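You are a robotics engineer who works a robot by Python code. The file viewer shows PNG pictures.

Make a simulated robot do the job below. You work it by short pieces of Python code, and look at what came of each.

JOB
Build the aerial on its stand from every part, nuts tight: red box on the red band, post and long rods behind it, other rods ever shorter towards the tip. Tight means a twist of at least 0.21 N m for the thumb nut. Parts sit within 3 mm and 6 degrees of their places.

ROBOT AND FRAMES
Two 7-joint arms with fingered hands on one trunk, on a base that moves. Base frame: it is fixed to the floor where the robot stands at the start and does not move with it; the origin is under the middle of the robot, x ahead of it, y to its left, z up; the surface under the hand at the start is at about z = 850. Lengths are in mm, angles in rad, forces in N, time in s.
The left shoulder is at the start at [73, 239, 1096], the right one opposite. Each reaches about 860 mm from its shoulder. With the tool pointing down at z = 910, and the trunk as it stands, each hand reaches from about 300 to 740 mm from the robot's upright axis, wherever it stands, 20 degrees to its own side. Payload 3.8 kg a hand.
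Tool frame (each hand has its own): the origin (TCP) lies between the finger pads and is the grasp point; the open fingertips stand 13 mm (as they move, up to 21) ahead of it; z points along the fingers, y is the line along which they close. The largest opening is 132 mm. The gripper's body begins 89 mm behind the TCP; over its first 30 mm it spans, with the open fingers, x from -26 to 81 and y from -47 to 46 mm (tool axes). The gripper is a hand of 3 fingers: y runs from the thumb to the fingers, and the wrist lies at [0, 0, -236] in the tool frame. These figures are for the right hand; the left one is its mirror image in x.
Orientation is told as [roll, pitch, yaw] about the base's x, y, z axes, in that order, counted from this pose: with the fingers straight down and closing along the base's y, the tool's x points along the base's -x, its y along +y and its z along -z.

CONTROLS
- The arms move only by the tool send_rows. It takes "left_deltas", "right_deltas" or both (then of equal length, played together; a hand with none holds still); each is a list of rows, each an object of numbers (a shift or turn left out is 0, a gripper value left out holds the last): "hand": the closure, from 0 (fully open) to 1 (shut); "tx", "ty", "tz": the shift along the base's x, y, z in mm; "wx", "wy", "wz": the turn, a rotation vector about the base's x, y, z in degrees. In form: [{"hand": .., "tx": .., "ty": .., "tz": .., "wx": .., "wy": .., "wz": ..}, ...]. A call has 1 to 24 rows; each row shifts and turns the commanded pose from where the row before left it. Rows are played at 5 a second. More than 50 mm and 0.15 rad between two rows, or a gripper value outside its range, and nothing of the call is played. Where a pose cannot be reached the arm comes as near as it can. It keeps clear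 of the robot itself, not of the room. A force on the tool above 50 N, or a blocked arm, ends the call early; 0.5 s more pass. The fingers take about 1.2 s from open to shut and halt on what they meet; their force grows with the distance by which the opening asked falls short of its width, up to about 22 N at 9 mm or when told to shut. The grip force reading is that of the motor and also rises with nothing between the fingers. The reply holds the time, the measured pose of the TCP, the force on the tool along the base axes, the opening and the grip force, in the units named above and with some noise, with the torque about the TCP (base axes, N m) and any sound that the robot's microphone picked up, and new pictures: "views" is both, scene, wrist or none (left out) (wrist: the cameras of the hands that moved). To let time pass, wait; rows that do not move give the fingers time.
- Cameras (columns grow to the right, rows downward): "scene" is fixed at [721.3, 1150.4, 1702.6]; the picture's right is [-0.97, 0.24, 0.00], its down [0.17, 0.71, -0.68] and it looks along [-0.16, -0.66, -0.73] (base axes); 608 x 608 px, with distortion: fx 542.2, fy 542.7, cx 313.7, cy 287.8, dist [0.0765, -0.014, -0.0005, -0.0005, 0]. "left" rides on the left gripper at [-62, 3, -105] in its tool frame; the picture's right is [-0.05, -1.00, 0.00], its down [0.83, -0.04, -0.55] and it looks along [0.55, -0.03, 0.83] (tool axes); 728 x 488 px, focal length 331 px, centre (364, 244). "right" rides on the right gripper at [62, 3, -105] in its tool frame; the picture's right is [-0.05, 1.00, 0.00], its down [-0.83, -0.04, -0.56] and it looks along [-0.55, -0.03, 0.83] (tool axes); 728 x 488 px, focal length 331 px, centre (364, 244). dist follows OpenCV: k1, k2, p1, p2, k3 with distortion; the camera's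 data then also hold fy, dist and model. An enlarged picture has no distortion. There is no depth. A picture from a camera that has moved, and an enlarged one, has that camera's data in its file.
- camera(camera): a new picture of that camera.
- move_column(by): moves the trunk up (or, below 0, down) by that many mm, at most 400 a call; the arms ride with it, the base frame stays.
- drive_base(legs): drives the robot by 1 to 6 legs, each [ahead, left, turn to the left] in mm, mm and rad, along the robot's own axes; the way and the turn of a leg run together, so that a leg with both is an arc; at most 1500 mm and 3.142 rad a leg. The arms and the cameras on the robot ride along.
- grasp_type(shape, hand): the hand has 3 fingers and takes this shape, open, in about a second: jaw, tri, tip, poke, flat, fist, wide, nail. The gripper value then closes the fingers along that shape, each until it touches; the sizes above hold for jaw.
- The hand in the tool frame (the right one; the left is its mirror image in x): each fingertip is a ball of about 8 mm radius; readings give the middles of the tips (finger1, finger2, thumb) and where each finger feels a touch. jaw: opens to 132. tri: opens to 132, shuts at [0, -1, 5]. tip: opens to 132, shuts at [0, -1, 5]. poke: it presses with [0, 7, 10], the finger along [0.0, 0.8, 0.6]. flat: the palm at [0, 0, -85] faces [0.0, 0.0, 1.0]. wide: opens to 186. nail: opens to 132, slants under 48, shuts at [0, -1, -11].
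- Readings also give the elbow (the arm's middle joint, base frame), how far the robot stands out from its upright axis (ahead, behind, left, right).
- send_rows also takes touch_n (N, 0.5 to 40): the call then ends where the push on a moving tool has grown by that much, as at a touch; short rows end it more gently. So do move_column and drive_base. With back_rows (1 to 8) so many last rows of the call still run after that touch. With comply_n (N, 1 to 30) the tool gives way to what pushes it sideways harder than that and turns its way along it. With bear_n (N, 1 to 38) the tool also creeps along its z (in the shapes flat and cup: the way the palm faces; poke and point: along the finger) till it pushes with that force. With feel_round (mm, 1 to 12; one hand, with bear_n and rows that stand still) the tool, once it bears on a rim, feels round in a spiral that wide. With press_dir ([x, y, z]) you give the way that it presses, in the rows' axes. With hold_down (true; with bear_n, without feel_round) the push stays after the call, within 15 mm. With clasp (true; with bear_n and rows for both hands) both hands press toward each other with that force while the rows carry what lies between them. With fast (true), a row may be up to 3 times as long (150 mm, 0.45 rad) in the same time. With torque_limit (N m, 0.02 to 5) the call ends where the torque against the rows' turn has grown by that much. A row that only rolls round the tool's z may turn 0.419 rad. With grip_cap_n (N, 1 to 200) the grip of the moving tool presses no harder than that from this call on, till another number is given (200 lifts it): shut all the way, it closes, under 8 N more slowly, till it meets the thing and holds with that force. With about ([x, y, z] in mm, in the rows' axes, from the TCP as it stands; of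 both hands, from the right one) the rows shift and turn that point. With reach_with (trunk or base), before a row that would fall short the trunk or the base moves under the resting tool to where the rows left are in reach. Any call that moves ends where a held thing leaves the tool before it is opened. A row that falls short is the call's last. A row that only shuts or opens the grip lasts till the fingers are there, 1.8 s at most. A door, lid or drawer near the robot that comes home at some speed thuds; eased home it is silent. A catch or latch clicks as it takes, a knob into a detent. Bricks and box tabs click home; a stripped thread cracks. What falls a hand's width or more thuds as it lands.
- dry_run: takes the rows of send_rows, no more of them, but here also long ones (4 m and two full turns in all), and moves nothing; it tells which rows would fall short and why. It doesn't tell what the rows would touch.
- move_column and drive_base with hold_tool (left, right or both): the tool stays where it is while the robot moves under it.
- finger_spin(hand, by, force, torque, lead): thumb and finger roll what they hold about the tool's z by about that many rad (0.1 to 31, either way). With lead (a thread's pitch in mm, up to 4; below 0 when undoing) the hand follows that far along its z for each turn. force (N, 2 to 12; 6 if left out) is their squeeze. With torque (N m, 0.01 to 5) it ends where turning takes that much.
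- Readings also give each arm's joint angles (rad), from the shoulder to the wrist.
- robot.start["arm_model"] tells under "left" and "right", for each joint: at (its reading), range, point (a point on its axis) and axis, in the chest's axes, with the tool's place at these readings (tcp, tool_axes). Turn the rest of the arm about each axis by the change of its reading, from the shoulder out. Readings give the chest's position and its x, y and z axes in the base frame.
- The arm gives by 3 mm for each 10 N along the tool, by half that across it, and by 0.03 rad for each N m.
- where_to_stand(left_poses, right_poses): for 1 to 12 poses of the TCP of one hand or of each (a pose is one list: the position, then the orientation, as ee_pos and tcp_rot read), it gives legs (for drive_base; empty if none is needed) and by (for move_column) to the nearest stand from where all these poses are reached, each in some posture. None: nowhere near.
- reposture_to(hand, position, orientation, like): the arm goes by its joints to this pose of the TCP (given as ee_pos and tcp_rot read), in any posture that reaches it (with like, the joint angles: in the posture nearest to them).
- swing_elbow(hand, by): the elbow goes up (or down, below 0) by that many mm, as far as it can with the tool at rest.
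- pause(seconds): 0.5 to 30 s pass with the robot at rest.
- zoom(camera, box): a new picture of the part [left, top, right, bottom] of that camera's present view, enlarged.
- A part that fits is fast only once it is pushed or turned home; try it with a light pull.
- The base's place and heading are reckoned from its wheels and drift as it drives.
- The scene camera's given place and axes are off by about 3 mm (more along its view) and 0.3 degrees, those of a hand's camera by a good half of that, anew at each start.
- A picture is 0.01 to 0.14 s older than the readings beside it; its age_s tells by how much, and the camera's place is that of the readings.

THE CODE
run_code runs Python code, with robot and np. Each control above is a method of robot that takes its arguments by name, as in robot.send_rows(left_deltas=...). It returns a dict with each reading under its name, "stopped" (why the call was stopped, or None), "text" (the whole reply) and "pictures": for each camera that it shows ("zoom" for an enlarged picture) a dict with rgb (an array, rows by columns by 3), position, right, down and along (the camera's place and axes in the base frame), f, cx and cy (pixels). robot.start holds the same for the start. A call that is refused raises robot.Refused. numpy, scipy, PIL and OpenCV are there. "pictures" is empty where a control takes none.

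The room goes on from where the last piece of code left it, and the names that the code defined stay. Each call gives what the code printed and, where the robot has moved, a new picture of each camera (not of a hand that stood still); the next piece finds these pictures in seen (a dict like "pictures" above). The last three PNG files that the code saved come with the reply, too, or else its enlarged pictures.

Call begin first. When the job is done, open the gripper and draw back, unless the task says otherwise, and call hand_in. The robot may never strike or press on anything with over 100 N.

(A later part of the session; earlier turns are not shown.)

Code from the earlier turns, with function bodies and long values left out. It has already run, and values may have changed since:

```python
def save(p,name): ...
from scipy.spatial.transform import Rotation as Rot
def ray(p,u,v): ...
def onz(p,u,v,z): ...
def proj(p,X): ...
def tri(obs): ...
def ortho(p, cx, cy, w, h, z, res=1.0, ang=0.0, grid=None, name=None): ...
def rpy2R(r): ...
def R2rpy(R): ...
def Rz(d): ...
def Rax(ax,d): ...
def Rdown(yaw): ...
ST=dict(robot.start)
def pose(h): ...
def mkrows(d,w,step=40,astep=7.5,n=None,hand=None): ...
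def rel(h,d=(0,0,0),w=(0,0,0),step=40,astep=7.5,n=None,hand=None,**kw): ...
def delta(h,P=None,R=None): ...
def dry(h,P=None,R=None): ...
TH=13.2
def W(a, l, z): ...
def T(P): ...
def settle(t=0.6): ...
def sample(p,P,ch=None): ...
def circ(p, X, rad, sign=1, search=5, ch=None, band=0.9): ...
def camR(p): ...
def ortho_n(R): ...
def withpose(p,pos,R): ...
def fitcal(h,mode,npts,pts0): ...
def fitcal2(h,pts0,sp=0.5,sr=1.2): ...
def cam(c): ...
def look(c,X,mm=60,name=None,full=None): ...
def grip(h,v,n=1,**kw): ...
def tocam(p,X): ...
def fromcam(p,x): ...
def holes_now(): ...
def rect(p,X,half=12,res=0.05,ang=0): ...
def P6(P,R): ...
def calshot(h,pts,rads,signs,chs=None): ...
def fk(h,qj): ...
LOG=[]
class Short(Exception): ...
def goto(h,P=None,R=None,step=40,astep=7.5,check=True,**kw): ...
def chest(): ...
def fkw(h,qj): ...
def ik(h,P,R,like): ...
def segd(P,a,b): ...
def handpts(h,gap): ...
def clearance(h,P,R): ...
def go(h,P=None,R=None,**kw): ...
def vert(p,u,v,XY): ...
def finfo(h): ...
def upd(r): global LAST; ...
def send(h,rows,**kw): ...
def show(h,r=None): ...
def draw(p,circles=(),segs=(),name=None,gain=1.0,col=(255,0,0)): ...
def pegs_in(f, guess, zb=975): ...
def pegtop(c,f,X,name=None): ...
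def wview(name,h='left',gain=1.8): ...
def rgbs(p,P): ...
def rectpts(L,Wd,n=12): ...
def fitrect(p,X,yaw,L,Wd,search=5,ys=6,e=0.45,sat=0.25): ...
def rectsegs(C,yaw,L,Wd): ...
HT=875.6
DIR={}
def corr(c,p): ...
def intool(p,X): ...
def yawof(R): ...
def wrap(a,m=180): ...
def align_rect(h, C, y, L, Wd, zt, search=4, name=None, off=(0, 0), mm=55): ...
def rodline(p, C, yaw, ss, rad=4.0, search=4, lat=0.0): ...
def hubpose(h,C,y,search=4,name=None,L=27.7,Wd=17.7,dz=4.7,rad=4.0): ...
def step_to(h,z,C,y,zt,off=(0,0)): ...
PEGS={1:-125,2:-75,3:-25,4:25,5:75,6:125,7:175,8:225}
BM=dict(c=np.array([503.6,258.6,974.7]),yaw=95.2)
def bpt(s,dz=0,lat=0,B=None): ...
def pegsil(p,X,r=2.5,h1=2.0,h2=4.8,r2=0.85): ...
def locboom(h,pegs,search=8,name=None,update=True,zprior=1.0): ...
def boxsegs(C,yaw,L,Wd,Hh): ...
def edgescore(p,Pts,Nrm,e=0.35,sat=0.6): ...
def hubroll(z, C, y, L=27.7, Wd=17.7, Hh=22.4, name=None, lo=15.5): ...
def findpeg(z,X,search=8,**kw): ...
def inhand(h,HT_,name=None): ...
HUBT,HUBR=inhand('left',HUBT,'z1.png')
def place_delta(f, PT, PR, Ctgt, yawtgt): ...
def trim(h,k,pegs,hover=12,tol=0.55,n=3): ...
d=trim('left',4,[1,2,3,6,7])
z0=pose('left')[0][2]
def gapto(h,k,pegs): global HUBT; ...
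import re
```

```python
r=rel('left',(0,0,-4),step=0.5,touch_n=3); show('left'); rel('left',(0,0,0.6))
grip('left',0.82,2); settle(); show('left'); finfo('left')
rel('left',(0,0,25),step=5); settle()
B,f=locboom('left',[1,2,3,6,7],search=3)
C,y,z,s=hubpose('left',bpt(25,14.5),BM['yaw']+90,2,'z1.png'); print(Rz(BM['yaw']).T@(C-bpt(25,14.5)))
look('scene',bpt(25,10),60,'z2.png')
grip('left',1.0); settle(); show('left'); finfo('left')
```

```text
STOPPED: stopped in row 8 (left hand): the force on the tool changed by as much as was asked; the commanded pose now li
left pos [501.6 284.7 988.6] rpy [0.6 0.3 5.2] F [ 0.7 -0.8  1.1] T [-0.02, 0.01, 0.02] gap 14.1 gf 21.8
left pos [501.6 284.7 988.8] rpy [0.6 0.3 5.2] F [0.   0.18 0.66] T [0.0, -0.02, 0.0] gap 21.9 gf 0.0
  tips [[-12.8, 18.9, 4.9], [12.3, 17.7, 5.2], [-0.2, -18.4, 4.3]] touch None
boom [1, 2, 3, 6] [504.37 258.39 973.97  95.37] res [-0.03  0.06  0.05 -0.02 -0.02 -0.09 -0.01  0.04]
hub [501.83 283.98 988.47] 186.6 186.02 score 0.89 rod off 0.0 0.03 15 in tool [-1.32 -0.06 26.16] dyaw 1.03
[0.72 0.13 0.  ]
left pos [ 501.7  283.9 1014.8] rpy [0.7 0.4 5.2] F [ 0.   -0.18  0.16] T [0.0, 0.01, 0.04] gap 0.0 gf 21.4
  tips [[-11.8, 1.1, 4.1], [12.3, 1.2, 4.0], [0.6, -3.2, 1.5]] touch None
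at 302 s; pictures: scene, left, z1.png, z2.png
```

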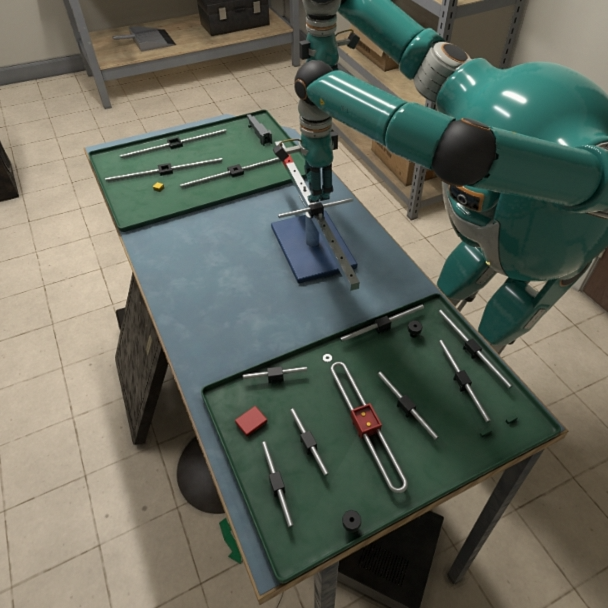

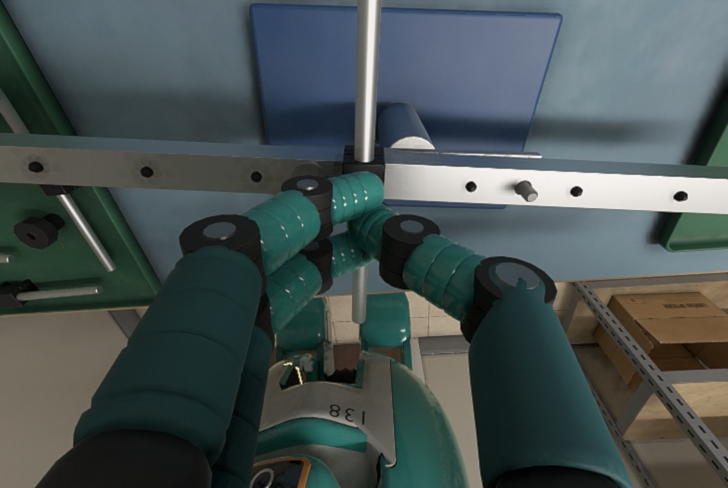

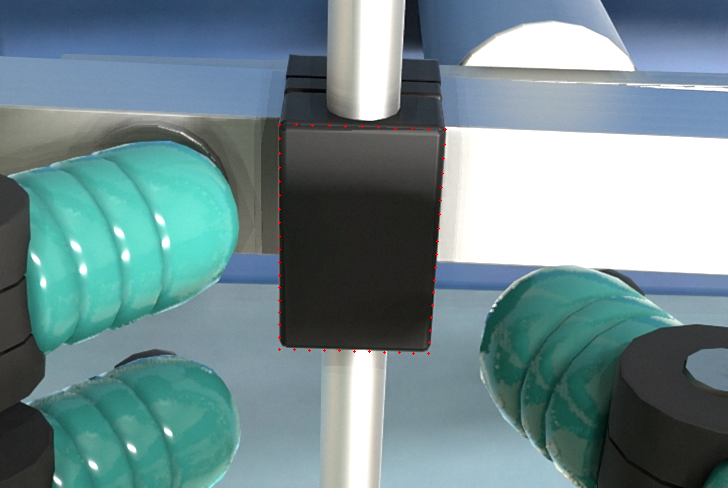

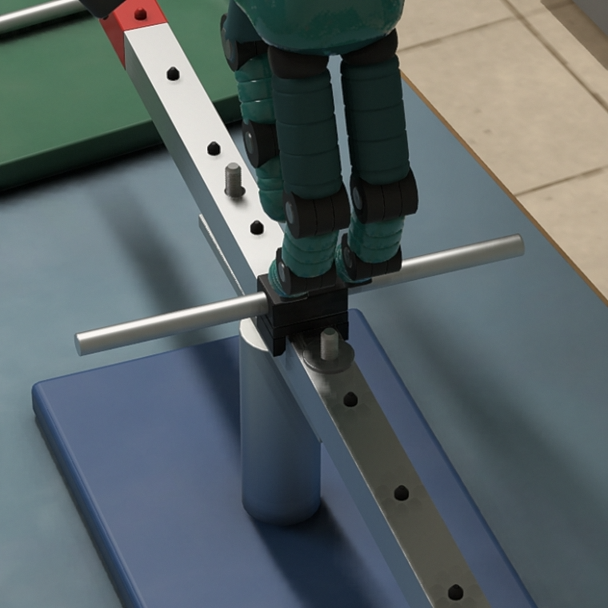

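```python
R=pose('left')[1]; rel('left',R@np.array([-1.2,0,0])+[0,0,-8],step=4)
r=rel('left',(0,0,-10),step=1,touch_n=3); show('left'); finfo('left')
for i in range(10):
    r=send('left',[dict(tz=-0.75),dict(tz=-0.75),{},{},{}]); show('left')
    if r['left_mean force'][2]>24: break
finfo('left')
rel('left',(0,0,25),step=4); grip('left',0.82); settle(); show('left')
B,f=locboom('left',[1,2,3,6,7],search=3)
C,y,z,s=hubpose('left',bpt(25,14.5),BM['yaw']+90,2,'z1.png'); print(Rz(BM['yaw']).T@(C-bpt(25,14.5)))
look('scene',bpt(25,10),60,'z2.png');
```

```text
> heard : snap
STOPPED: stopped in row 7 (left hand): the force on the tool changed by as much as was asked; the commanded pose now li
left pos [ 503.3  283.5 1001.9] rpy [0.6 0.3 5.2] F [-0.3 -1.3  0.4] T [0.0, 0.0, 0.0] gap 0.0 gf 22.0
  tips [[-11.7, 0.1, 2.4], [12.5, -0.2, 2.4], [0.6, -3.2, 1.5]] touch None
left pos [ 503.3  283.5 1001.7] rpy [0.6 0.3 5.2] F [-0.18  0.46  4.54] T [0.02, -0.02, 0.04] gap 0.0 gf 21.9
left pos [ 503.3  283.6 1001.6] rpy [0.6 0.2 5.2] F [-0.03  1.06  6.42] T [-0.01, -0.01, 0.02] gap 0.0 gf 21.7
left pos [ 503.2  283.6 1001.5] rpy [0.5 0.2 5.2] F [-0.27  0.86 10.19] T [-0.02, -0.01, 0.01] gap 0.0 gf 22.1
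left pos [ 503.2  283.7 1001.4] rpy [0.5 0.2 5.2] F [ 0.09  0.86 11.94] T [0.01, -0.04, -0.03] gap 0.0 gf 22.4
left pos [ 502.2  284.  1001.8] rpy [0.4 0.1 5.2] F [-0.43  1.16 15.71] T [0.0, -0.03, 0.0] gap 0.0 gf 21.6
left pos [ 502.2  284.  1001.8] rpy [0.4 0.1 5.2] F [-0.67  2.11 19.2 ] T [-0.04, 0.01, 0.0] gap 0.0 gf 21.9
left pos [ 502.2  284.  1001.7] rpy [ 0.3 -0.2  5.2] F [-0.44  2.06 21.51] T [0.0, 0.01, -0.03] gap 0.0 gf 21.7
left pos [ 502.2  284.  1001.7] rpy [ 0.3 -0.2  5.2] F [-0.72  2.21 23.23] T [-0.03, -0.02, -0.03] gap 0.0 gf 21.6
left pos [ 502.2  283.9 1001.6] rpy [ 0.2 -0.3  5.3] F [-0.09  2.26 26.73] T [-0.06, -0.02, -0.02] gap 0.0 gf 21.9
  tips [[-11.7, 0.1, 2.4], [12.2, -0.1, 3.5], [0.0, -3.4, 1.4]] touch None
left pos [ 502.1  284.  1011.8] rpy [0.7 0.3 5.1] F [-0.2   0.12 -0.01] T [0.01, -0.05, 0.01] gap 23.0 gf 0.1
boom [1, 2, 3, 6] [504.53 258.37 973.21  95.53] res [ 0.09  0.08  0.01  0.02 -0.17 -0.09  0.05  0.  ]
hub [501.62 283.15 987.71] 186.7 186.03 score 0.9 rod off 0.03 0.03 15 in tool [ 0.23 -0.5  24.49] dyaw 0.93
[-0.05  0.51  0.  ]
at 320 s; pictures: scene, left, z1.png, z2.png
```

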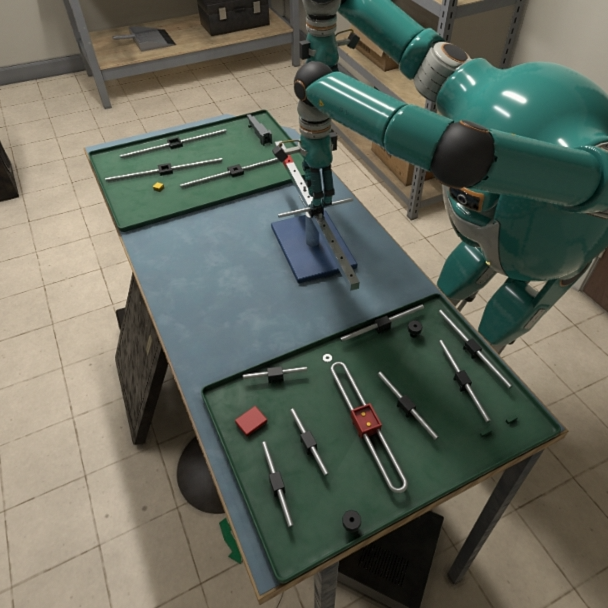

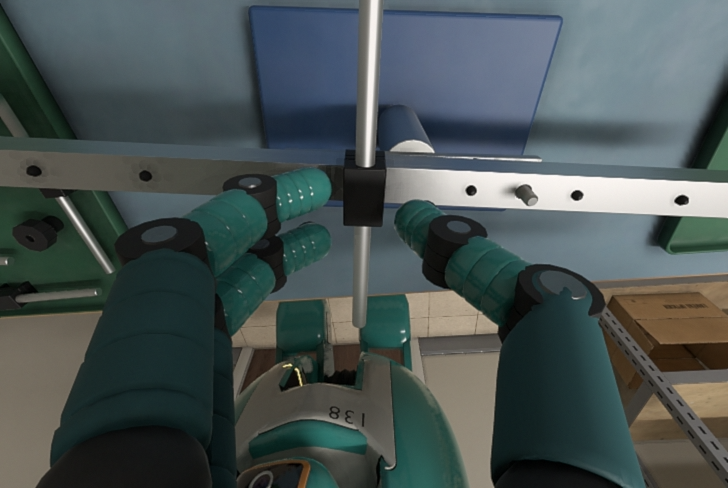

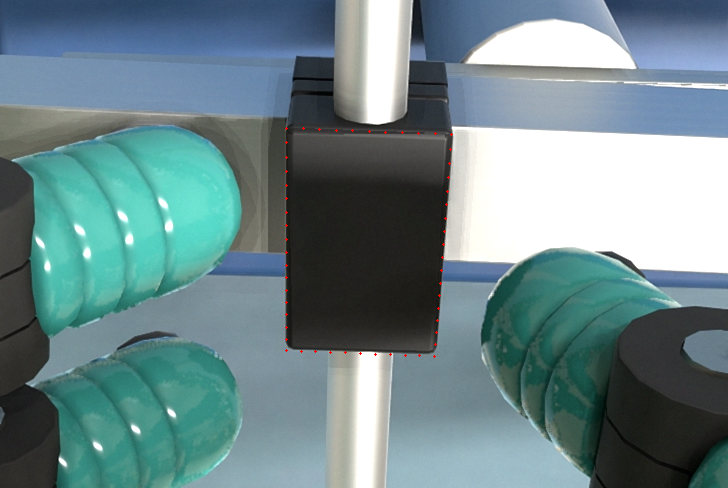

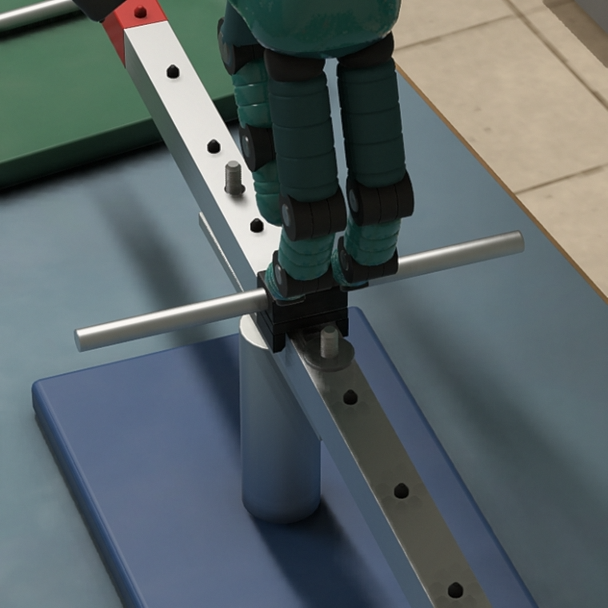

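```python
SAFE=1050
def rise(h,z=None):
    p,R=pose(h); z=z or SAFE
    if p[2]<z-3: goto(h,np.r_[p[:2],z],step=25)
def pick_dir(k,yaw_add=180,h='left',**kw):
    global HUBT,HUBR
    C,y=DIR[k]; rise(h); send(h,[dict(hand=0.79)],grip_cap_n=200)
    go(h,np.r_[C[:2],SAFE],Rdown(y+yaw_add),**kw); go(h,np.r_[C[:2],930],**kw); settle()
    C,y,z,s=hubpose(h,C,y,8)
    if s<0.6: raise Short('poor fit')
    d,w=step_to(h,z,C,y,897); rel(h,d,w,step=10); settle()
    C,y,z,s=hubpose(h,C,y,2); d,w=step_to(h,z,C,y,HT+1.7); rel(h,d*[1,1,0],w); r=rel(h,d*[0,0,1],step=3,touch_n=4); settle()
    if r['stopped']: raise Short('touch on the way down')
    for i in range(3):
        C,y,z,s=hubpose(h,C,y,2); d,w=step_to(h,z,C,y,HT+1.7)
        if np.abs(d).max()<0.95 and not w.any(): break
        rel(h,d*0.7,w,n=2); settle()
    grip(h,1.0); settle(); show(h); finfo(h)
    C,y,z,s=hubpose(h,C,y,2); HUBT=intool(z,C)
    rel(h,(0,0,40),step=8); settle()
    HUBT,HUBR=inhand(h,HUBT,'z1.png')
    ends=rodends(h); return ends
def rodends(h):
    return None
def hover_dir(k,yaw,pegs,h='left',search=6):
    global HUBT,HUBR
    rise(h,1055); go(h,np.r_[bpt(PEGS[k])[:2],1055],Rdown(yaw),step=30); settle(); print(ST[h+'_joint angles'])
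    HUBT,HUBR=inhand(h,HUBT,'z1.png'); B,f=locboom(h,pegs,search=search,name='z2.png')
    d,w=place_delta(f,HUBT,HUBR,bpt(PEGS[k],14.5+12),BM['yaw']+90); print(d,w)
    rel(h,d*[1,1,0]+[0,0,-10],w,step=10); r=rel(h,[0,0,d[2]+10],step=5,touch_n=4); settle(); show(h)
    if r['stopped']: raise Short('touch at hover')
pick_dir(5)
hover_dir(5,BM['yaw']+90,[1,2,3,6,7,8])
```

```text
hub [444.49 708.81 875.6 ] 110.2 109.89 score 0.72 rod off 0.38 0.02 15 in tool [ 5.63  3.55 55.36] dyaw 0.52
hub [444.39 708.41 875.6 ] 109.9 109.89 score 0.69 rod off -0.1 0.0 15 in tool [-0.04 -0.57 19.58] dyaw -0.02
hub [445.09 708.01 875.6 ] 109.9 109.82 score 0.74 rod off 0.36 0.01 15 in tool [-0.23  0.49  2.13] dyaw -0.04
left pos [444.1 708.  877.5] rpy [  0.2   0.1 -70.1] F [-0.07 -0.12  0.16] T [0.02, -0.05, 0.01] gap 13.8 gf 21.8
  tips [[-11.5, 14.1, 5.2], [11.8, 14.2, 5.2], [-0.5, -14.1, 3.2]] touch [[-12.1, 8.4, 5.4], [11.3, 9.5, 5.3], [-0.2, -8.7, 3.5]]
hub [444.09 708.51 875.6 ] 111.3 111.0 score 0.77 rod off -0.29 0.03 15 in tool [ 0.49 -0.3   2.08] dyaw 1.13
hub [444.17 708.94 915.26] -69.2 -68.91 score 0.76 rod off 0.26 0.03 15 in tool [ 0.49 -0.3   2.08] dyaw 1.17
roll -1.8 0.58
[2.25, 0.569, -1.169, 1.382, 1.836, -1.803, -0.346]
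hub [ 498.49  332.7  1052.94] -174.6 -173.63 score 0.71 rod off -0.05 0.04 15 in tool [ 0.79 -0.28  2.08] dyaw 1.0
roll -1.8 0.78
boom [2, 3, 6, 7, 8] [503.58 258.54 973.64  95.53] res [-0.04  0.01  0.07 -0.01 -0.06 -0.03 -0.01  0.01  0.05  0.02]
[ -2.14   0.57 -52.79] [-1.79 -0.19 -0.84]
left pos [ 495.2  333.4 1002.2] rpy [   1.4    0.1 -175.4] F [-0.48 -0.03 -0.2 ] T [-0.04, -0.01, 0.0] gap 13.8 gf 22.2
at 343 s; pictures: scene, left, z1.png, z2.png
```

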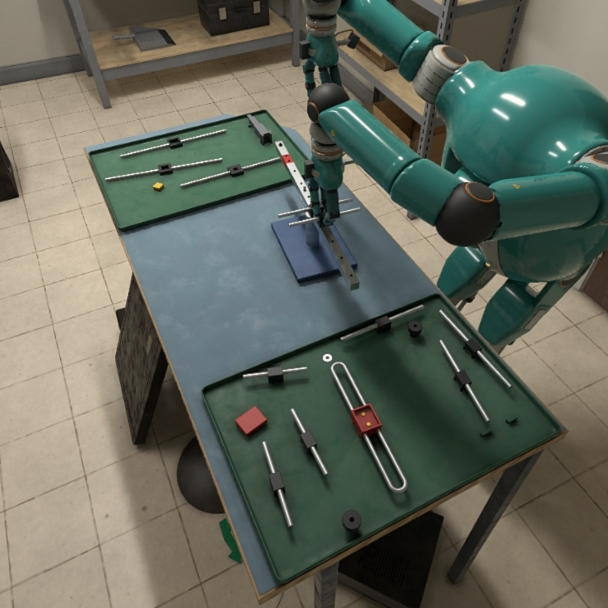

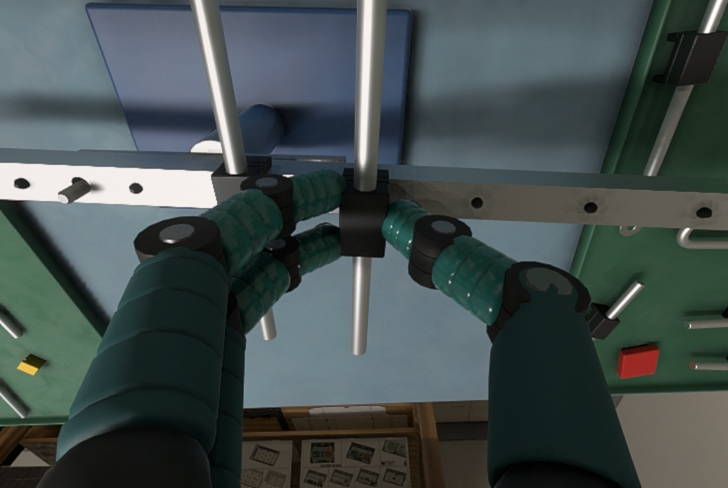

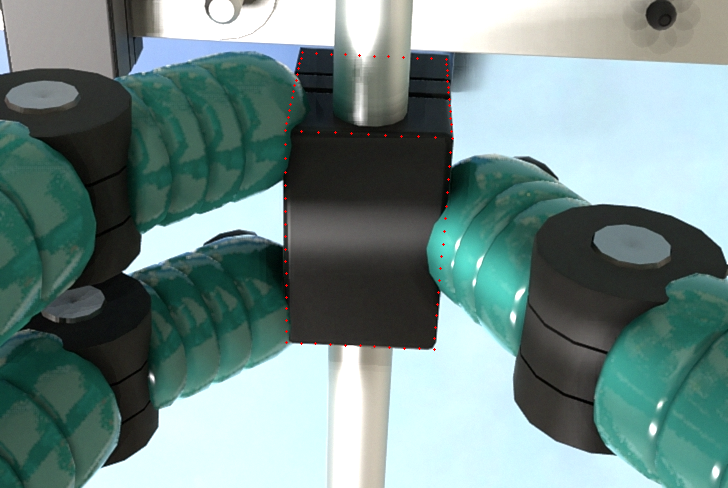

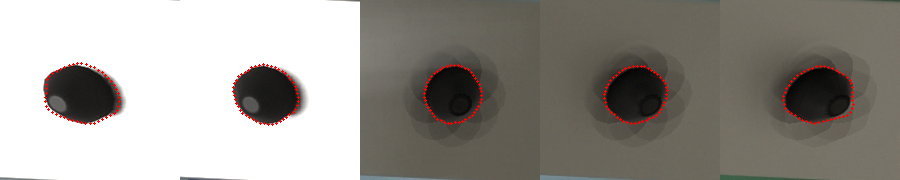

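```python
def snapped(n0): return any('heard' in t and 'snap' in t for t in LOG[n0:])
def seat_dir(k,pegs,h='left',fmax=7):
    n0=len(LOG)
    d=trim(h,k,pegs); z0=pose(h)[0][2]
    r=rel(h,(0,0,-17),step=1,touch_n=4); show(h); finfo(h); print('went',pose(h)[0][2]-z0,'expected',d[2]-12)
    v=gapto(h,k,pegs)
    if v[2]>2.2: raise Short('not seated')
    grip(h,0.82,2); settle(); show(h)
    rel(h,(0,0,25),step=5); settle()
    print('snapped in hand',snapped(n0))
    return n0
def press_hub(k,pegs,n0,h='left',fmax=7,name='z1.png'):
    B,f=locboom(h,pegs,search=3)
    C,y,z,s=hubpose(h,bpt(PEGS[k],14.5),BM['yaw']+90,2,name); print('on boom',Rz(BM['yaw']).T@(C-bpt(PEGS[k],14.5)),wrap(y-BM['yaw']-90))
    if snapped(n0): return True
    grip(h,1.0); p,R=z['tool']; rel(h,np.r_[(C-p)[:2],C[2]+18-p[2]],step=4)
    r=rel(h,(0,0,-10),step=1,touch_n=3); show(h)
    for i in range(8):
        if snapped(n0): break
        r=send(h,[dict(tz=-0.5),dict(tz=-0.5),{},{},{}]); show(h)
        if r[h+'_mean force'][2]>fmax: break
    rel(h,(0,0,22),step=4); grip(h,0.79); settle()
    print('snapped',snapped(n0)); return snapped(n0)
n0=seat_dir(5,[2,3,6,7,8]); press_hub(5,[2,3,6,7,8],n0); look('scene',bpt(60,10),100,'z2.png');
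```

```text
boom [2, 3, 6, 7, 8] [503.56 258.39 973.46  95.54] res [-0.06  0.04  0.02 -0.    0.13  0.01 -0.03 -0.04 -0.05 -0.  ]
trim [ 0.15 -0.26  0.04] [-0.53 -0.16 -0.06]
  > heard : snap
STOPPED: stopped in row 17 (left hand): the force on the tool changed by as much as was asked; the commanded pose now l
left pos [493.  334.  988.7] rpy [   1.3    0.1 -175.3] F [-0.1  0.2  0.3] T [0.08, -0.03, 0.02] gap 13.8 gf 21.5
  tips [[-12.4, 14.2, 3.9], [12.1, 13.0, 4.7], [-0.3, -15.9, 4.3]] touch [[-12.1, 8.9, 4.0], [10.9, 8.2, 5.5], [0.2, -10.0, 3.9]]
went -13.5 expected -11.960913135875785
boom [3, 6] [501.68 259.9  973.64  96.51] res [-0.01  0.    0.01  0.  ]
hub vs seat (along,across,up) [-0.32 -1.26 -1.47]
left pos [493.  334.  988.8] rpy [   1.5    0.1 -175.4] F [ 0.15 -0.45  1.09] T [0.01, 0.0, 0.03] gap 24.0 gf 0.0
snapped in hand True
boom [2, 3, 6, 7] [502.96 260.2  973.64  96.38] res [-0.12  0.03  0.11  0.    0.11 -0.01 -0.1  -0.02]
hub [494.53 334.53 988.14] 186.1 185.73 score 0.91 rod off 0.18 0.03 15 in tool [-0.89 -1.6  25.8 ] dyaw 1.14
on boom [-0.19  0.12  0.  ] -0.6571269521514438
at 350 s; pictures: scene, left, z1.png, z2.png
```

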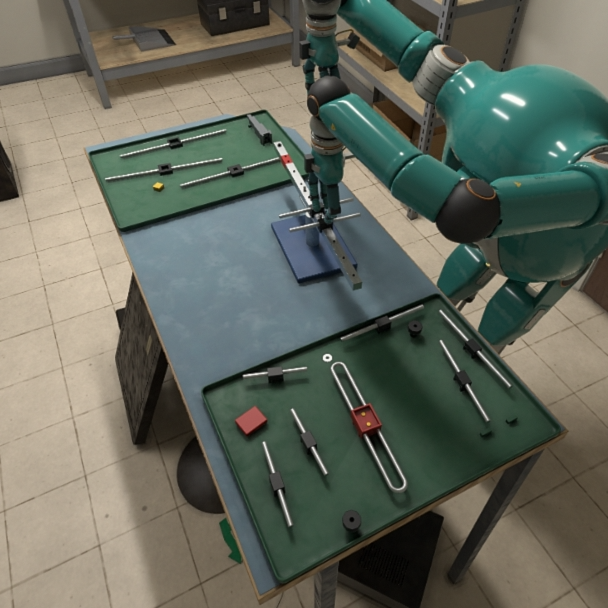

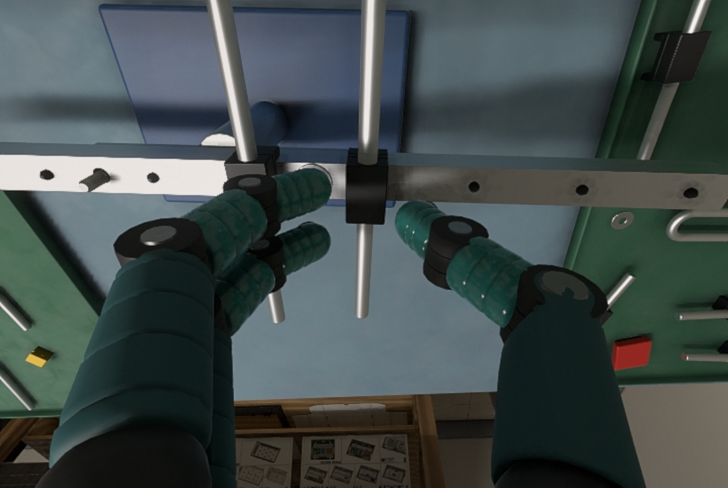

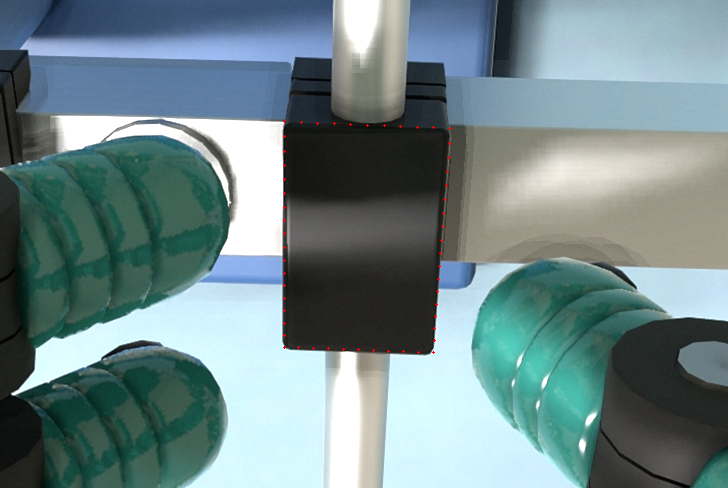

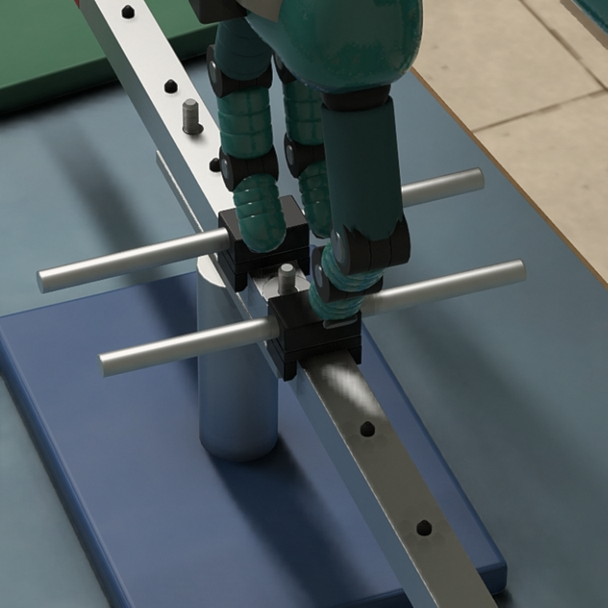

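```python
def nutsil(C,ph,R=None):
    R=np.eye(3) if R is None else R
    K=[C+R@np.array([13.85*np.cos(a),13.85*np.sin(a),0]) for a in np.radians(ph+36*np.arange(10))]
    return [(K[i],K[(i+1)%10]) for i in range(10)]
def fitnut(z,C,search=4,skip=None):
    # decagon top edge + bore
    def score(G,ph):
        a=np.radians(ph+18+36*np.arange(10)); N=np.stack([np.cos(a),np.sin(a),0*a],-1); Tn=np.stack([-np.sin(a),np.cos(a),0*a],-1)
        P=np.vstack([N*13.15+Tn*t for t in (-3,-1,1,3)]); NN=np.vstack([N]*4)
        return edgescore(z,G[:,None,:]+P[None],NN[None],e=0.35,sat=0.35).mean(1)
    c=np.array(C,float); p0=0
    for rng,st,pr,ps in ((search,0.4,18,3),(0.5,0.1,3,1)):
        g=np.arange(-rng,rng+1e-6,st); G=c+np.stack(list(np.meshgrid(g,g))+[np.zeros((len(g),len(g)))],-1).reshape(-1,3); best=(-1,)
        for ph in np.arange(p0-pr,p0+pr+1e-6,ps):
            s=score(G,ph); k=s.argmax()
            if s[k]>best[0]: best=(s[k],G[k],ph)
        s,c,p0=best
    return c,p0,round(float(s),2)
def nutpose(h,C,search=4,name=None):
    z=look(h,C-[0,0,5],55); C2,ph,s=fitnut(z,C,search)
    if name: draw(z,segs=nutsil(C2,ph),circles=[(C2,3),(C2-[0,0,27],8)],name=name,gain=2.2)
    print('nut',C2,ph,s,'in tool',intool(z,C2),'phase vs tool',round(wrap(ph-yawof(z['tool'][1]),36),1)); return C2,ph,z,s
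OBS=[(bpt(-270,-9),bpt(245,-9),22)]+[(bpt(PEGS[k],10,-110),bpt(PEGS[k],10,110),12) for k in PEGS]
NT=880.2
rise('left'); upd(robot.grasp_type(shape='tip',hand='left')); grip('left',0.70,2)
N1=np.array([371.25,554.25,NT]); go('left',np.r_[N1[:2],SAFE],Rdown(TH+270)); go('left',np.r_[N1[:2],925]); settle(); show('left'); finfo('left')
N1,ph,z,s=nutpose('left',N1,4,'z1.png')
```

```text
left pos [371.2 554.5 926.7] rpy [  0.2  -0.2 -77. ] F [0.   0.05 0.05] T [0.01, 0.0, -0.02] gap 38.5 gf 0.1
  tips [[-11.9, 28.2, 5.6], [11.5, 26.9, 6.2], [0.5, -28.9, 3.6]] touch None
nut [371.35 555.35 880.2 ] 12.0 0.85 in tool [ 0.6   0.04 46.44] phase vs tool 17.0
at 360 s; pictures: scene, left, z1.png
```

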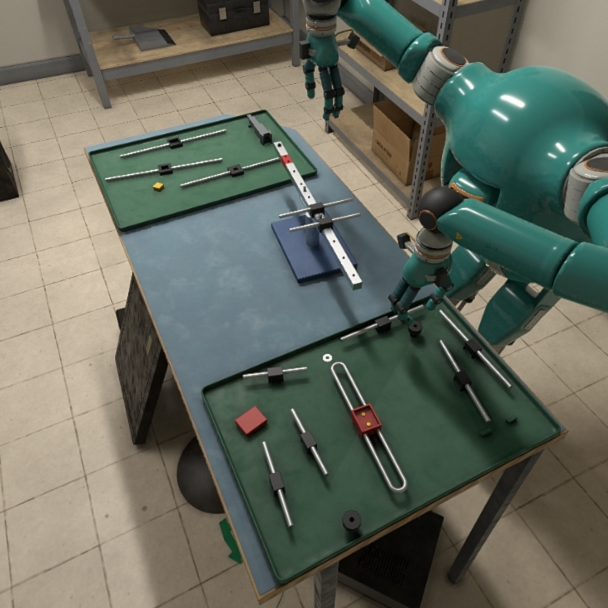

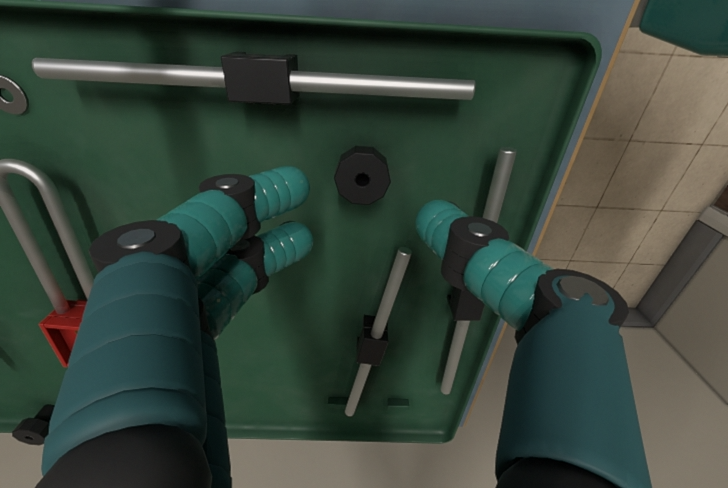

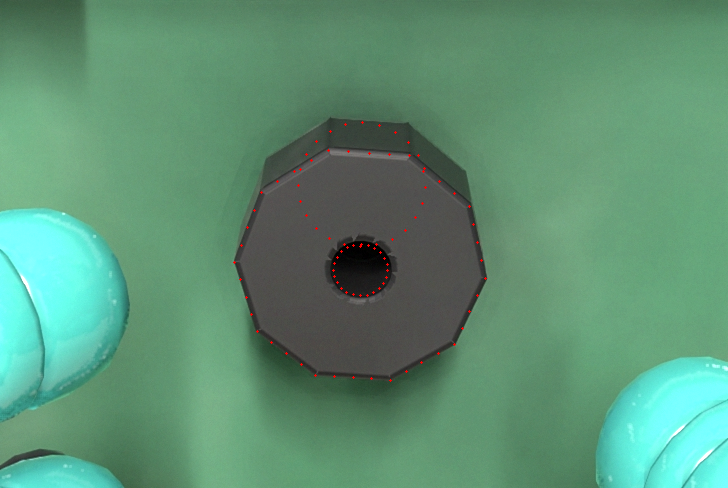

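```python
def pick_nut(N,h='left',sgn=-1):
    global NUTT
    N,ph,z,s=nutpose(h,N,4); p,R=z['tool']; y0=yawof(R); dy=wrap(ph-y0,36)
    if sgn<0 and dy>8: dy-=36
    yy=y0+dy; off=np.array([0,1.3,0])
    def stp(z,N,zt):
        p,R=z['tool']; Rn=Rdown(yy); w=np.degrees(Rot.from_matrix(Rn@R.T).as_rotvec()); w[np.abs(w)<0.4]=0
        return np.r_[N[:2],zt]-Rn@off-p,w
    d,w=stp(z,N,900); rel(h,d,w,step=8); settle()
    N,ph,z,s=nutpose(h,N,2); d,w=stp(z,N,NT+1.0); rel(h,d*[1,1,0],w); r=rel(h,d*[0,0,1],step=3,touch_n=3); settle()
    for i in range(3):
        N,ph,z,s=nutpose(h,N,2); d,w=stp(z,N,NT+1.0)
        if np.abs(d).max()<0.8: break
        rel(h,d*0.7,w,n=2); settle()
    send(h,[dict(hand=0.76)]); send(h,[dict(hand=1.0),{}],grip_cap_n=6); settle(); show(h); finfo(h)
    send(h,[dict(hand=1.0),{}],grip_cap_n=12); settle()
    N,ph,z,s=nutpose(h,N,2,'z1.png'); NUTT=intool(z,N)
    rel(h,(0,0,40),step=8); settle(); show(h); finfo(h)
    p,R=cam(h)['tool']; N,ph,z,s=nutpose(h,p+R@NUTT,2,'z2.png'); NUTT=intool(z,N)
pick_nut(N1); look('scene',pose('left')[0]-[0,0,10],60,'z3.png');
```

```text
nut [371.35 555.35 880.2 ] 12.0 0.84 in tool [ 0.6   0.04 46.44] phase vs tool 17.0
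nut [370.55 555.95 880.2 ] 12.0 0.85 in tool [ 0.74  0.7  20.61] phase vs tool -0.7
nut [371.65 555.75 880.2 ] 12.0 0.86 in tool [ 0.43  1.61 -0.01] phase vs tool 0.5
nut [370.35 556.35 880.2 ] 12.0 0.81 in tool [0.72 1.68 1.83] phase vs tool -0.1
nut [371.45 555.75 880.2 ] 12.0 0.85 in tool [-0.75  1.46  0.88] phase vs tool -0.1
left pos [370.3 556.9 880.9] rpy [  0.2  -0.3 -95.9] F [-0.02  0.18 -0.14] T [0.0, 0.04, 0.0] gap 19.5 gf 5.7
  tips [[-12.3, 18.8, 5.3], [11.8, 18.5, 5.5], [-0.5, -18.5, 4.2]] touch [[-7.4, 14.7, 5.2], [7.3, 13.3, 5.4], [-0.4, -11.1, 3.8]]
nut [373.05 555.65 880.2 ] 14.0 0.8 in tool [-0.58  3.04  0.84] phase vs tool 2.0
left pos [369.9 556.6 920.6] rpy [  0.2  -0.3 -95.9] F [-0.01  0.47 -0.07] T [0.02, 0.0, 0.04] gap 18.6 gf 11.8
  tips [[-11.9, 17.7, 5.2], [12.4, 18.4, 5.4], [0.4, -16.1, 4.6]] touch [[-7.0, 13.6, 5.2], [7.7, 12.9, 4.5], [-0.2, -9.9, 3.2]]
nut [373.22 555.48 919.99] 13.0 0.81 in tool [-0.57  3.14  0.84] phase vs tool 1.0
at 373 s; pictures: scene, left, z1.png, z2.png, z3.png
```

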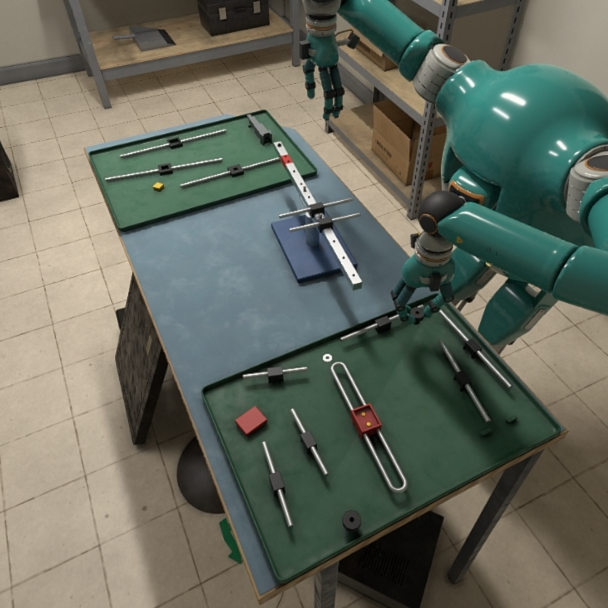

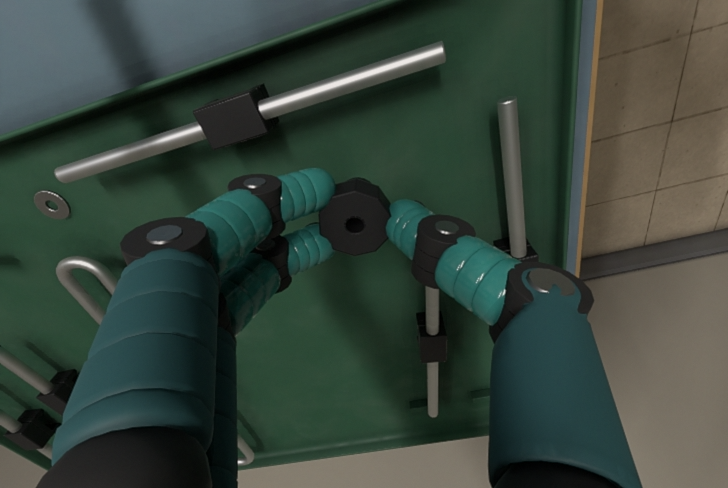

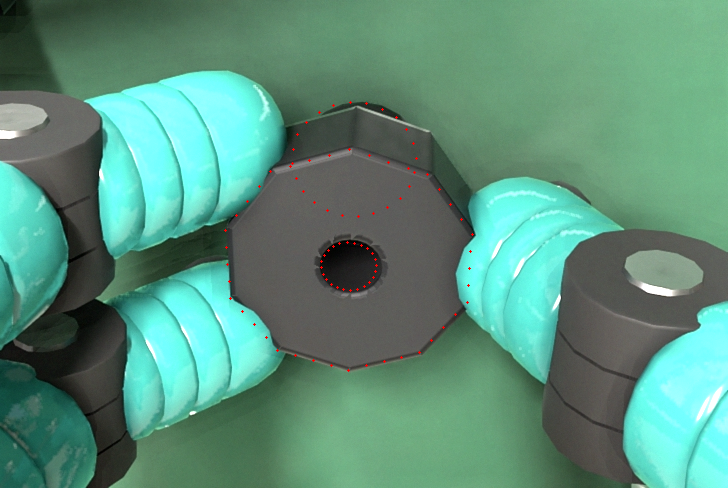

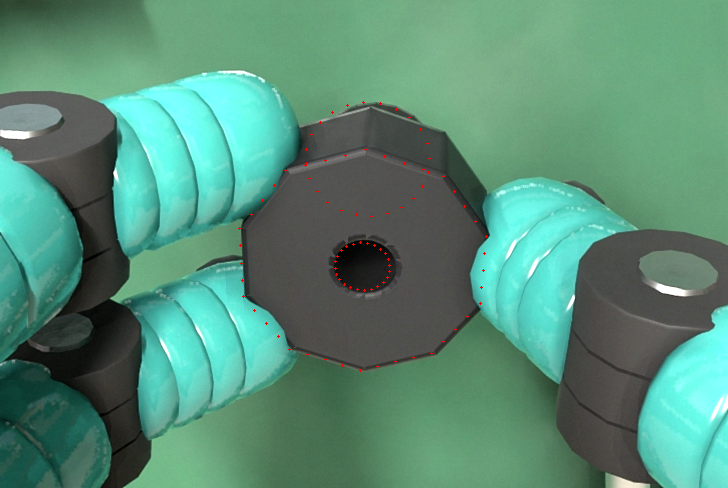

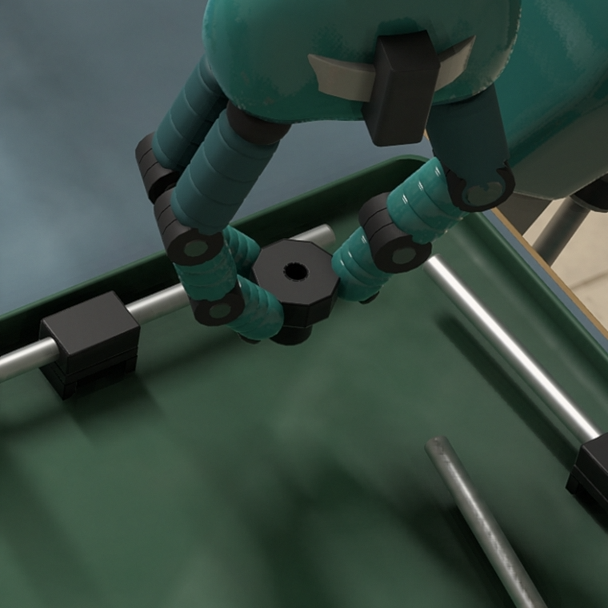

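```python
def nuttilt(z,C,name=None):
    v=z['position']-C; a0=np.arctan2(v[1],v[0]); a=a0+np.radians(np.r_[np.linspace(-52,-8,10),np.linspace(8,52,10)])
    N=np.stack([np.cos(a),np.sin(a),0*a],-1); g=np.arange(-3,3.01,0.1); G=np.stack(list(np.meshgrid(g,g))+[np.zeros((len(g),len(g)))],-1).reshape(-1,3)
    s=edgescore(z,(C-[0,0,26.8])+G[:,None,:]+N[None]*7.9,N[None],e=0.3,sat=0.8).mean(1); k=s.argmax(); Bc=C-[0,0,26.8]+G[k]
    print('neck offset',G[k],round(s[k],2))
    if name: draw(z,circles=[(Bc,7.9),(C,3)],name=name,gain=2.2)
    return Bc
rise('left',1060); Sx=bpt(50,11.5); go('left',np.r_[Sx[:2],1060],Rdown(BM['yaw']+180),step=30)
p,R=pose('left'); goto('left',np.r_[(Sx-R@NUTT)[:2],Sx[2]+28+30],step=10); settle(); show('left')
p,R=cam('left')['tool']; N,ph,z,s=nutpose('left',p+R@NUTT,1.5); NUTT=intool(z,N); Bc=nuttilt(z,N,'z1.png')
zs=look('left',Sx,35); print(circ(zs,Sx,2.0,1,search=3,band=0.4),circ(zs,Sx,2.0,-1,search=3,band=0.4)); draw(zs,circles=[(Sx,2)],name='z2.png',gain=1.5);
```

```text
left pos [ 494.7  309.7 1044.9] rpy [  0.3   0.2 -83.4] F [-0.12  0.02  0.05] T [-0.01, 0.04, 0.0] gap 18.5 gf 12.0
nut [ 497.36  308.98 1043.97] -10.0 0.86 in tool [-0.41  2.66  0.83] phase vs tool 1.4
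neck offset [-0.3 -0.1  0. ] 0.81
(array([500.51, 312.4 , 985.14]), np.float64(1.7059980029122932), 0.1063361061481699, 0.40244777456431025) (array([497.99, 309.38, 985.14]), np.float64(2.1618723574995484), 0.09459395078538346, 0.42819382953115)
at 380 s; pictures: scene, left, z1.png, z2.png
```

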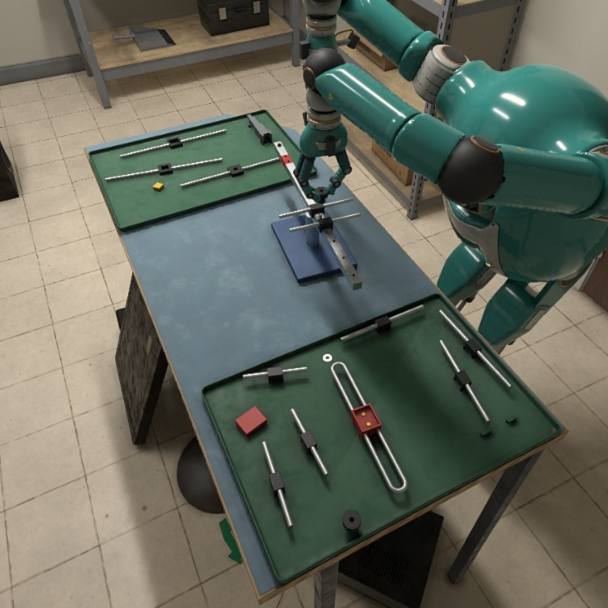

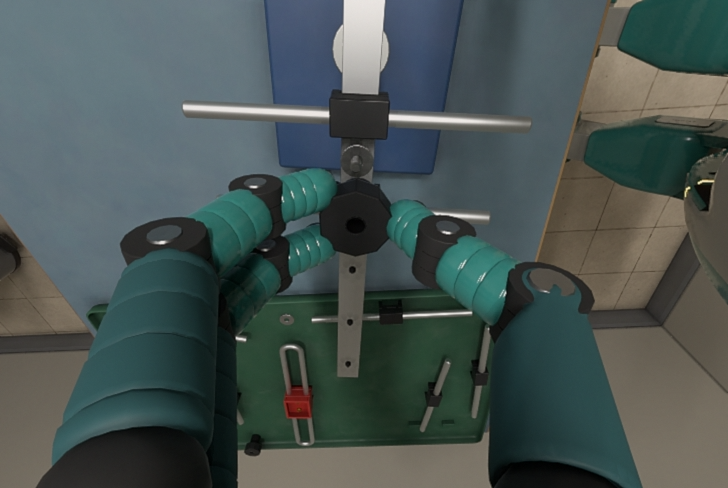

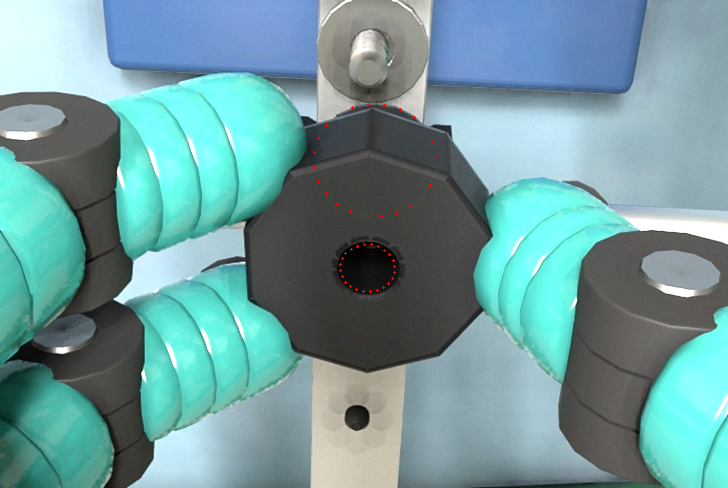

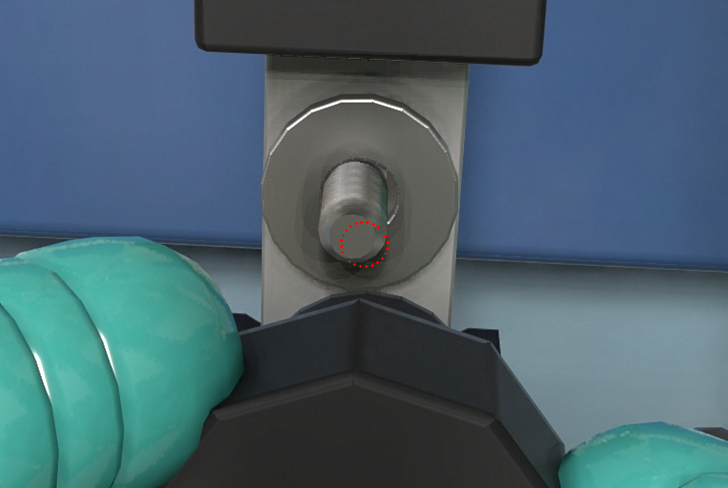

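```python
B,f=locboom('left',[6,7,8],search=3,update=False)
for zb in (B['c'][2],973.6): print(onz(zs,353,235,zb+11.5))
Sx=onz(zs,353,235,(B['c'][2]+973.6)/2+11.5); d=Sx-Bc; print(Sx,Bc,d)
rel('left',[d[0],d[1],-5],n=2); rel('left',[0,0,d[2]+5+5],step=5); settle(); show('left')
z0=pose('left')[0][2]
r=rel('left',(0,0,-10),step=0.7,touch_n=2.5); settle(); show('left'); print(pose('left')[0][2]-z0)
p,R=cam('left')['tool']; N,ph,z,s=nutpose('left',p+R@NUTT,1.5); Bc2=nuttilt(z,N,'z1.png'); look('scene',Sx,50,'z2.png'); print(Bc2-Sx)
```

```text
boom [6, 7, 8] [503.66 259.25 974.24  96.48] res [ 0.   -0.01 -0.    0.   -0.    0.01]
[498.48 309.02 985.74]
[498.45 309.26 985.1 ]
[498.46 309.14 985.42] [ 497.06  308.88 1017.17] [  1.4    0.26 -31.75]
left pos [ 496.8  308.8 1018.2] rpy [  0.3   0.2 -83.4] F [-0.07  0.38  0.01] T [-0.02, 0.02, 0.01] gap 18.2 gf 11.6
left pos [ 496.7  308.9 1007.3] rpy [  0.1   0.1 -83.3] F [ 0.17  0.21 -0.39] T [-0.03, -0.03, -0.02] gap 18.2 gf 12.0
-10.900000000000091
nut [ 498.77  307.86 1006.72] -10.0 0.8 in tool [-0.72  2.72  0.83] phase vs tool 1.5
neck offset [-0.3 -1.8  0. ] 0.9
[ 0.01 -3.08 -5.5 ]
at 387 s; pictures: scene, left, z1.png, z2.png
```

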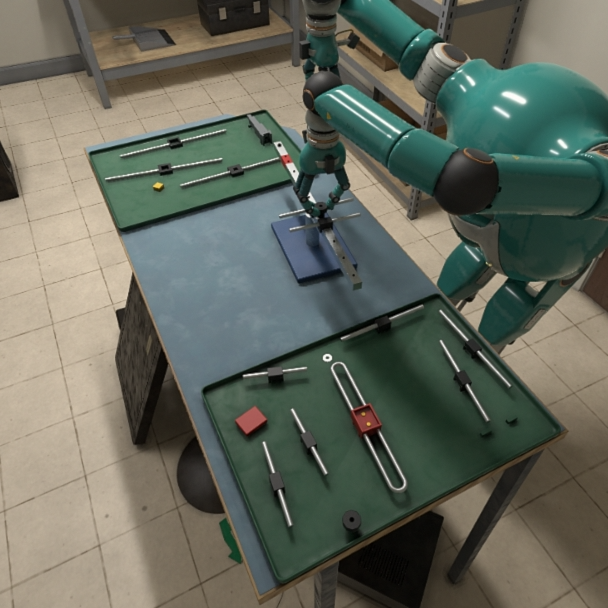

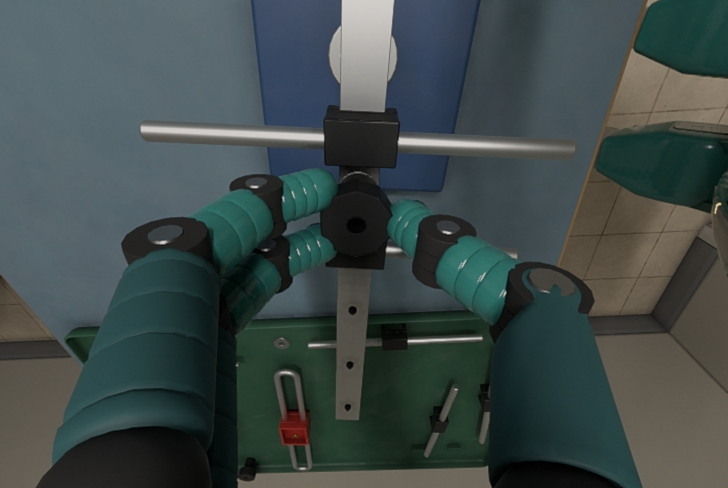

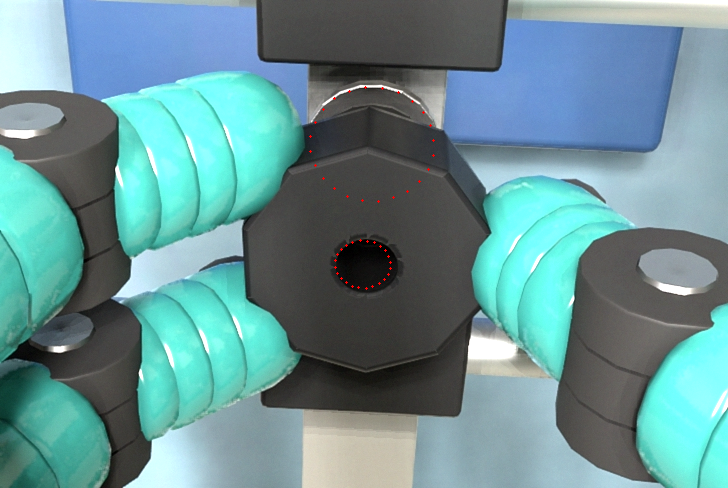

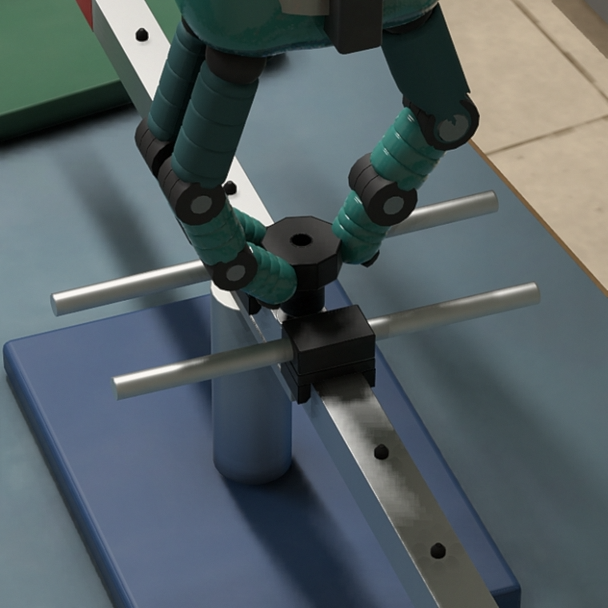

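```python
r=rel('left',(0,0,-6),step=0.5,touch_n=2.5); settle(1); show('left'); finfo('left')
p,R=cam('left')['tool']; N,ph,z,s=nutpose('left',p+R@NUTT,1.5,'z1.png'); print('bottom over boom',N[2]-27-973.7)
```

```text
STOPPED: stopped in row 7 (left hand): the force on the tool changed by as much as was asked; the commanded pose now li
left pos [ 496.8  309.4 1004.9] rpy [  0.4   0.1 -83.4] F [0.27 0.19 0.84] T [0.0, 0.0, -0.04] gap 18.2 gf 12.1
  tips [[-12.2, 17.7, 4.8], [11.9, 17.3, 4.7], [0.0, -17.1, 3.5]] touch [[-7.8, 14.3, 5.0], [7.9, 13.1, 3.6], [-0.5, -10.9, 4.3]]
nut [ 498.63  309.25 1004.56] -9.0 0.78 in tool [-0.71  2.62  0.83] phase vs tool 2.4
bottom over boom 3.858272653318636
at 390 s; pictures: scene, z1.png
```

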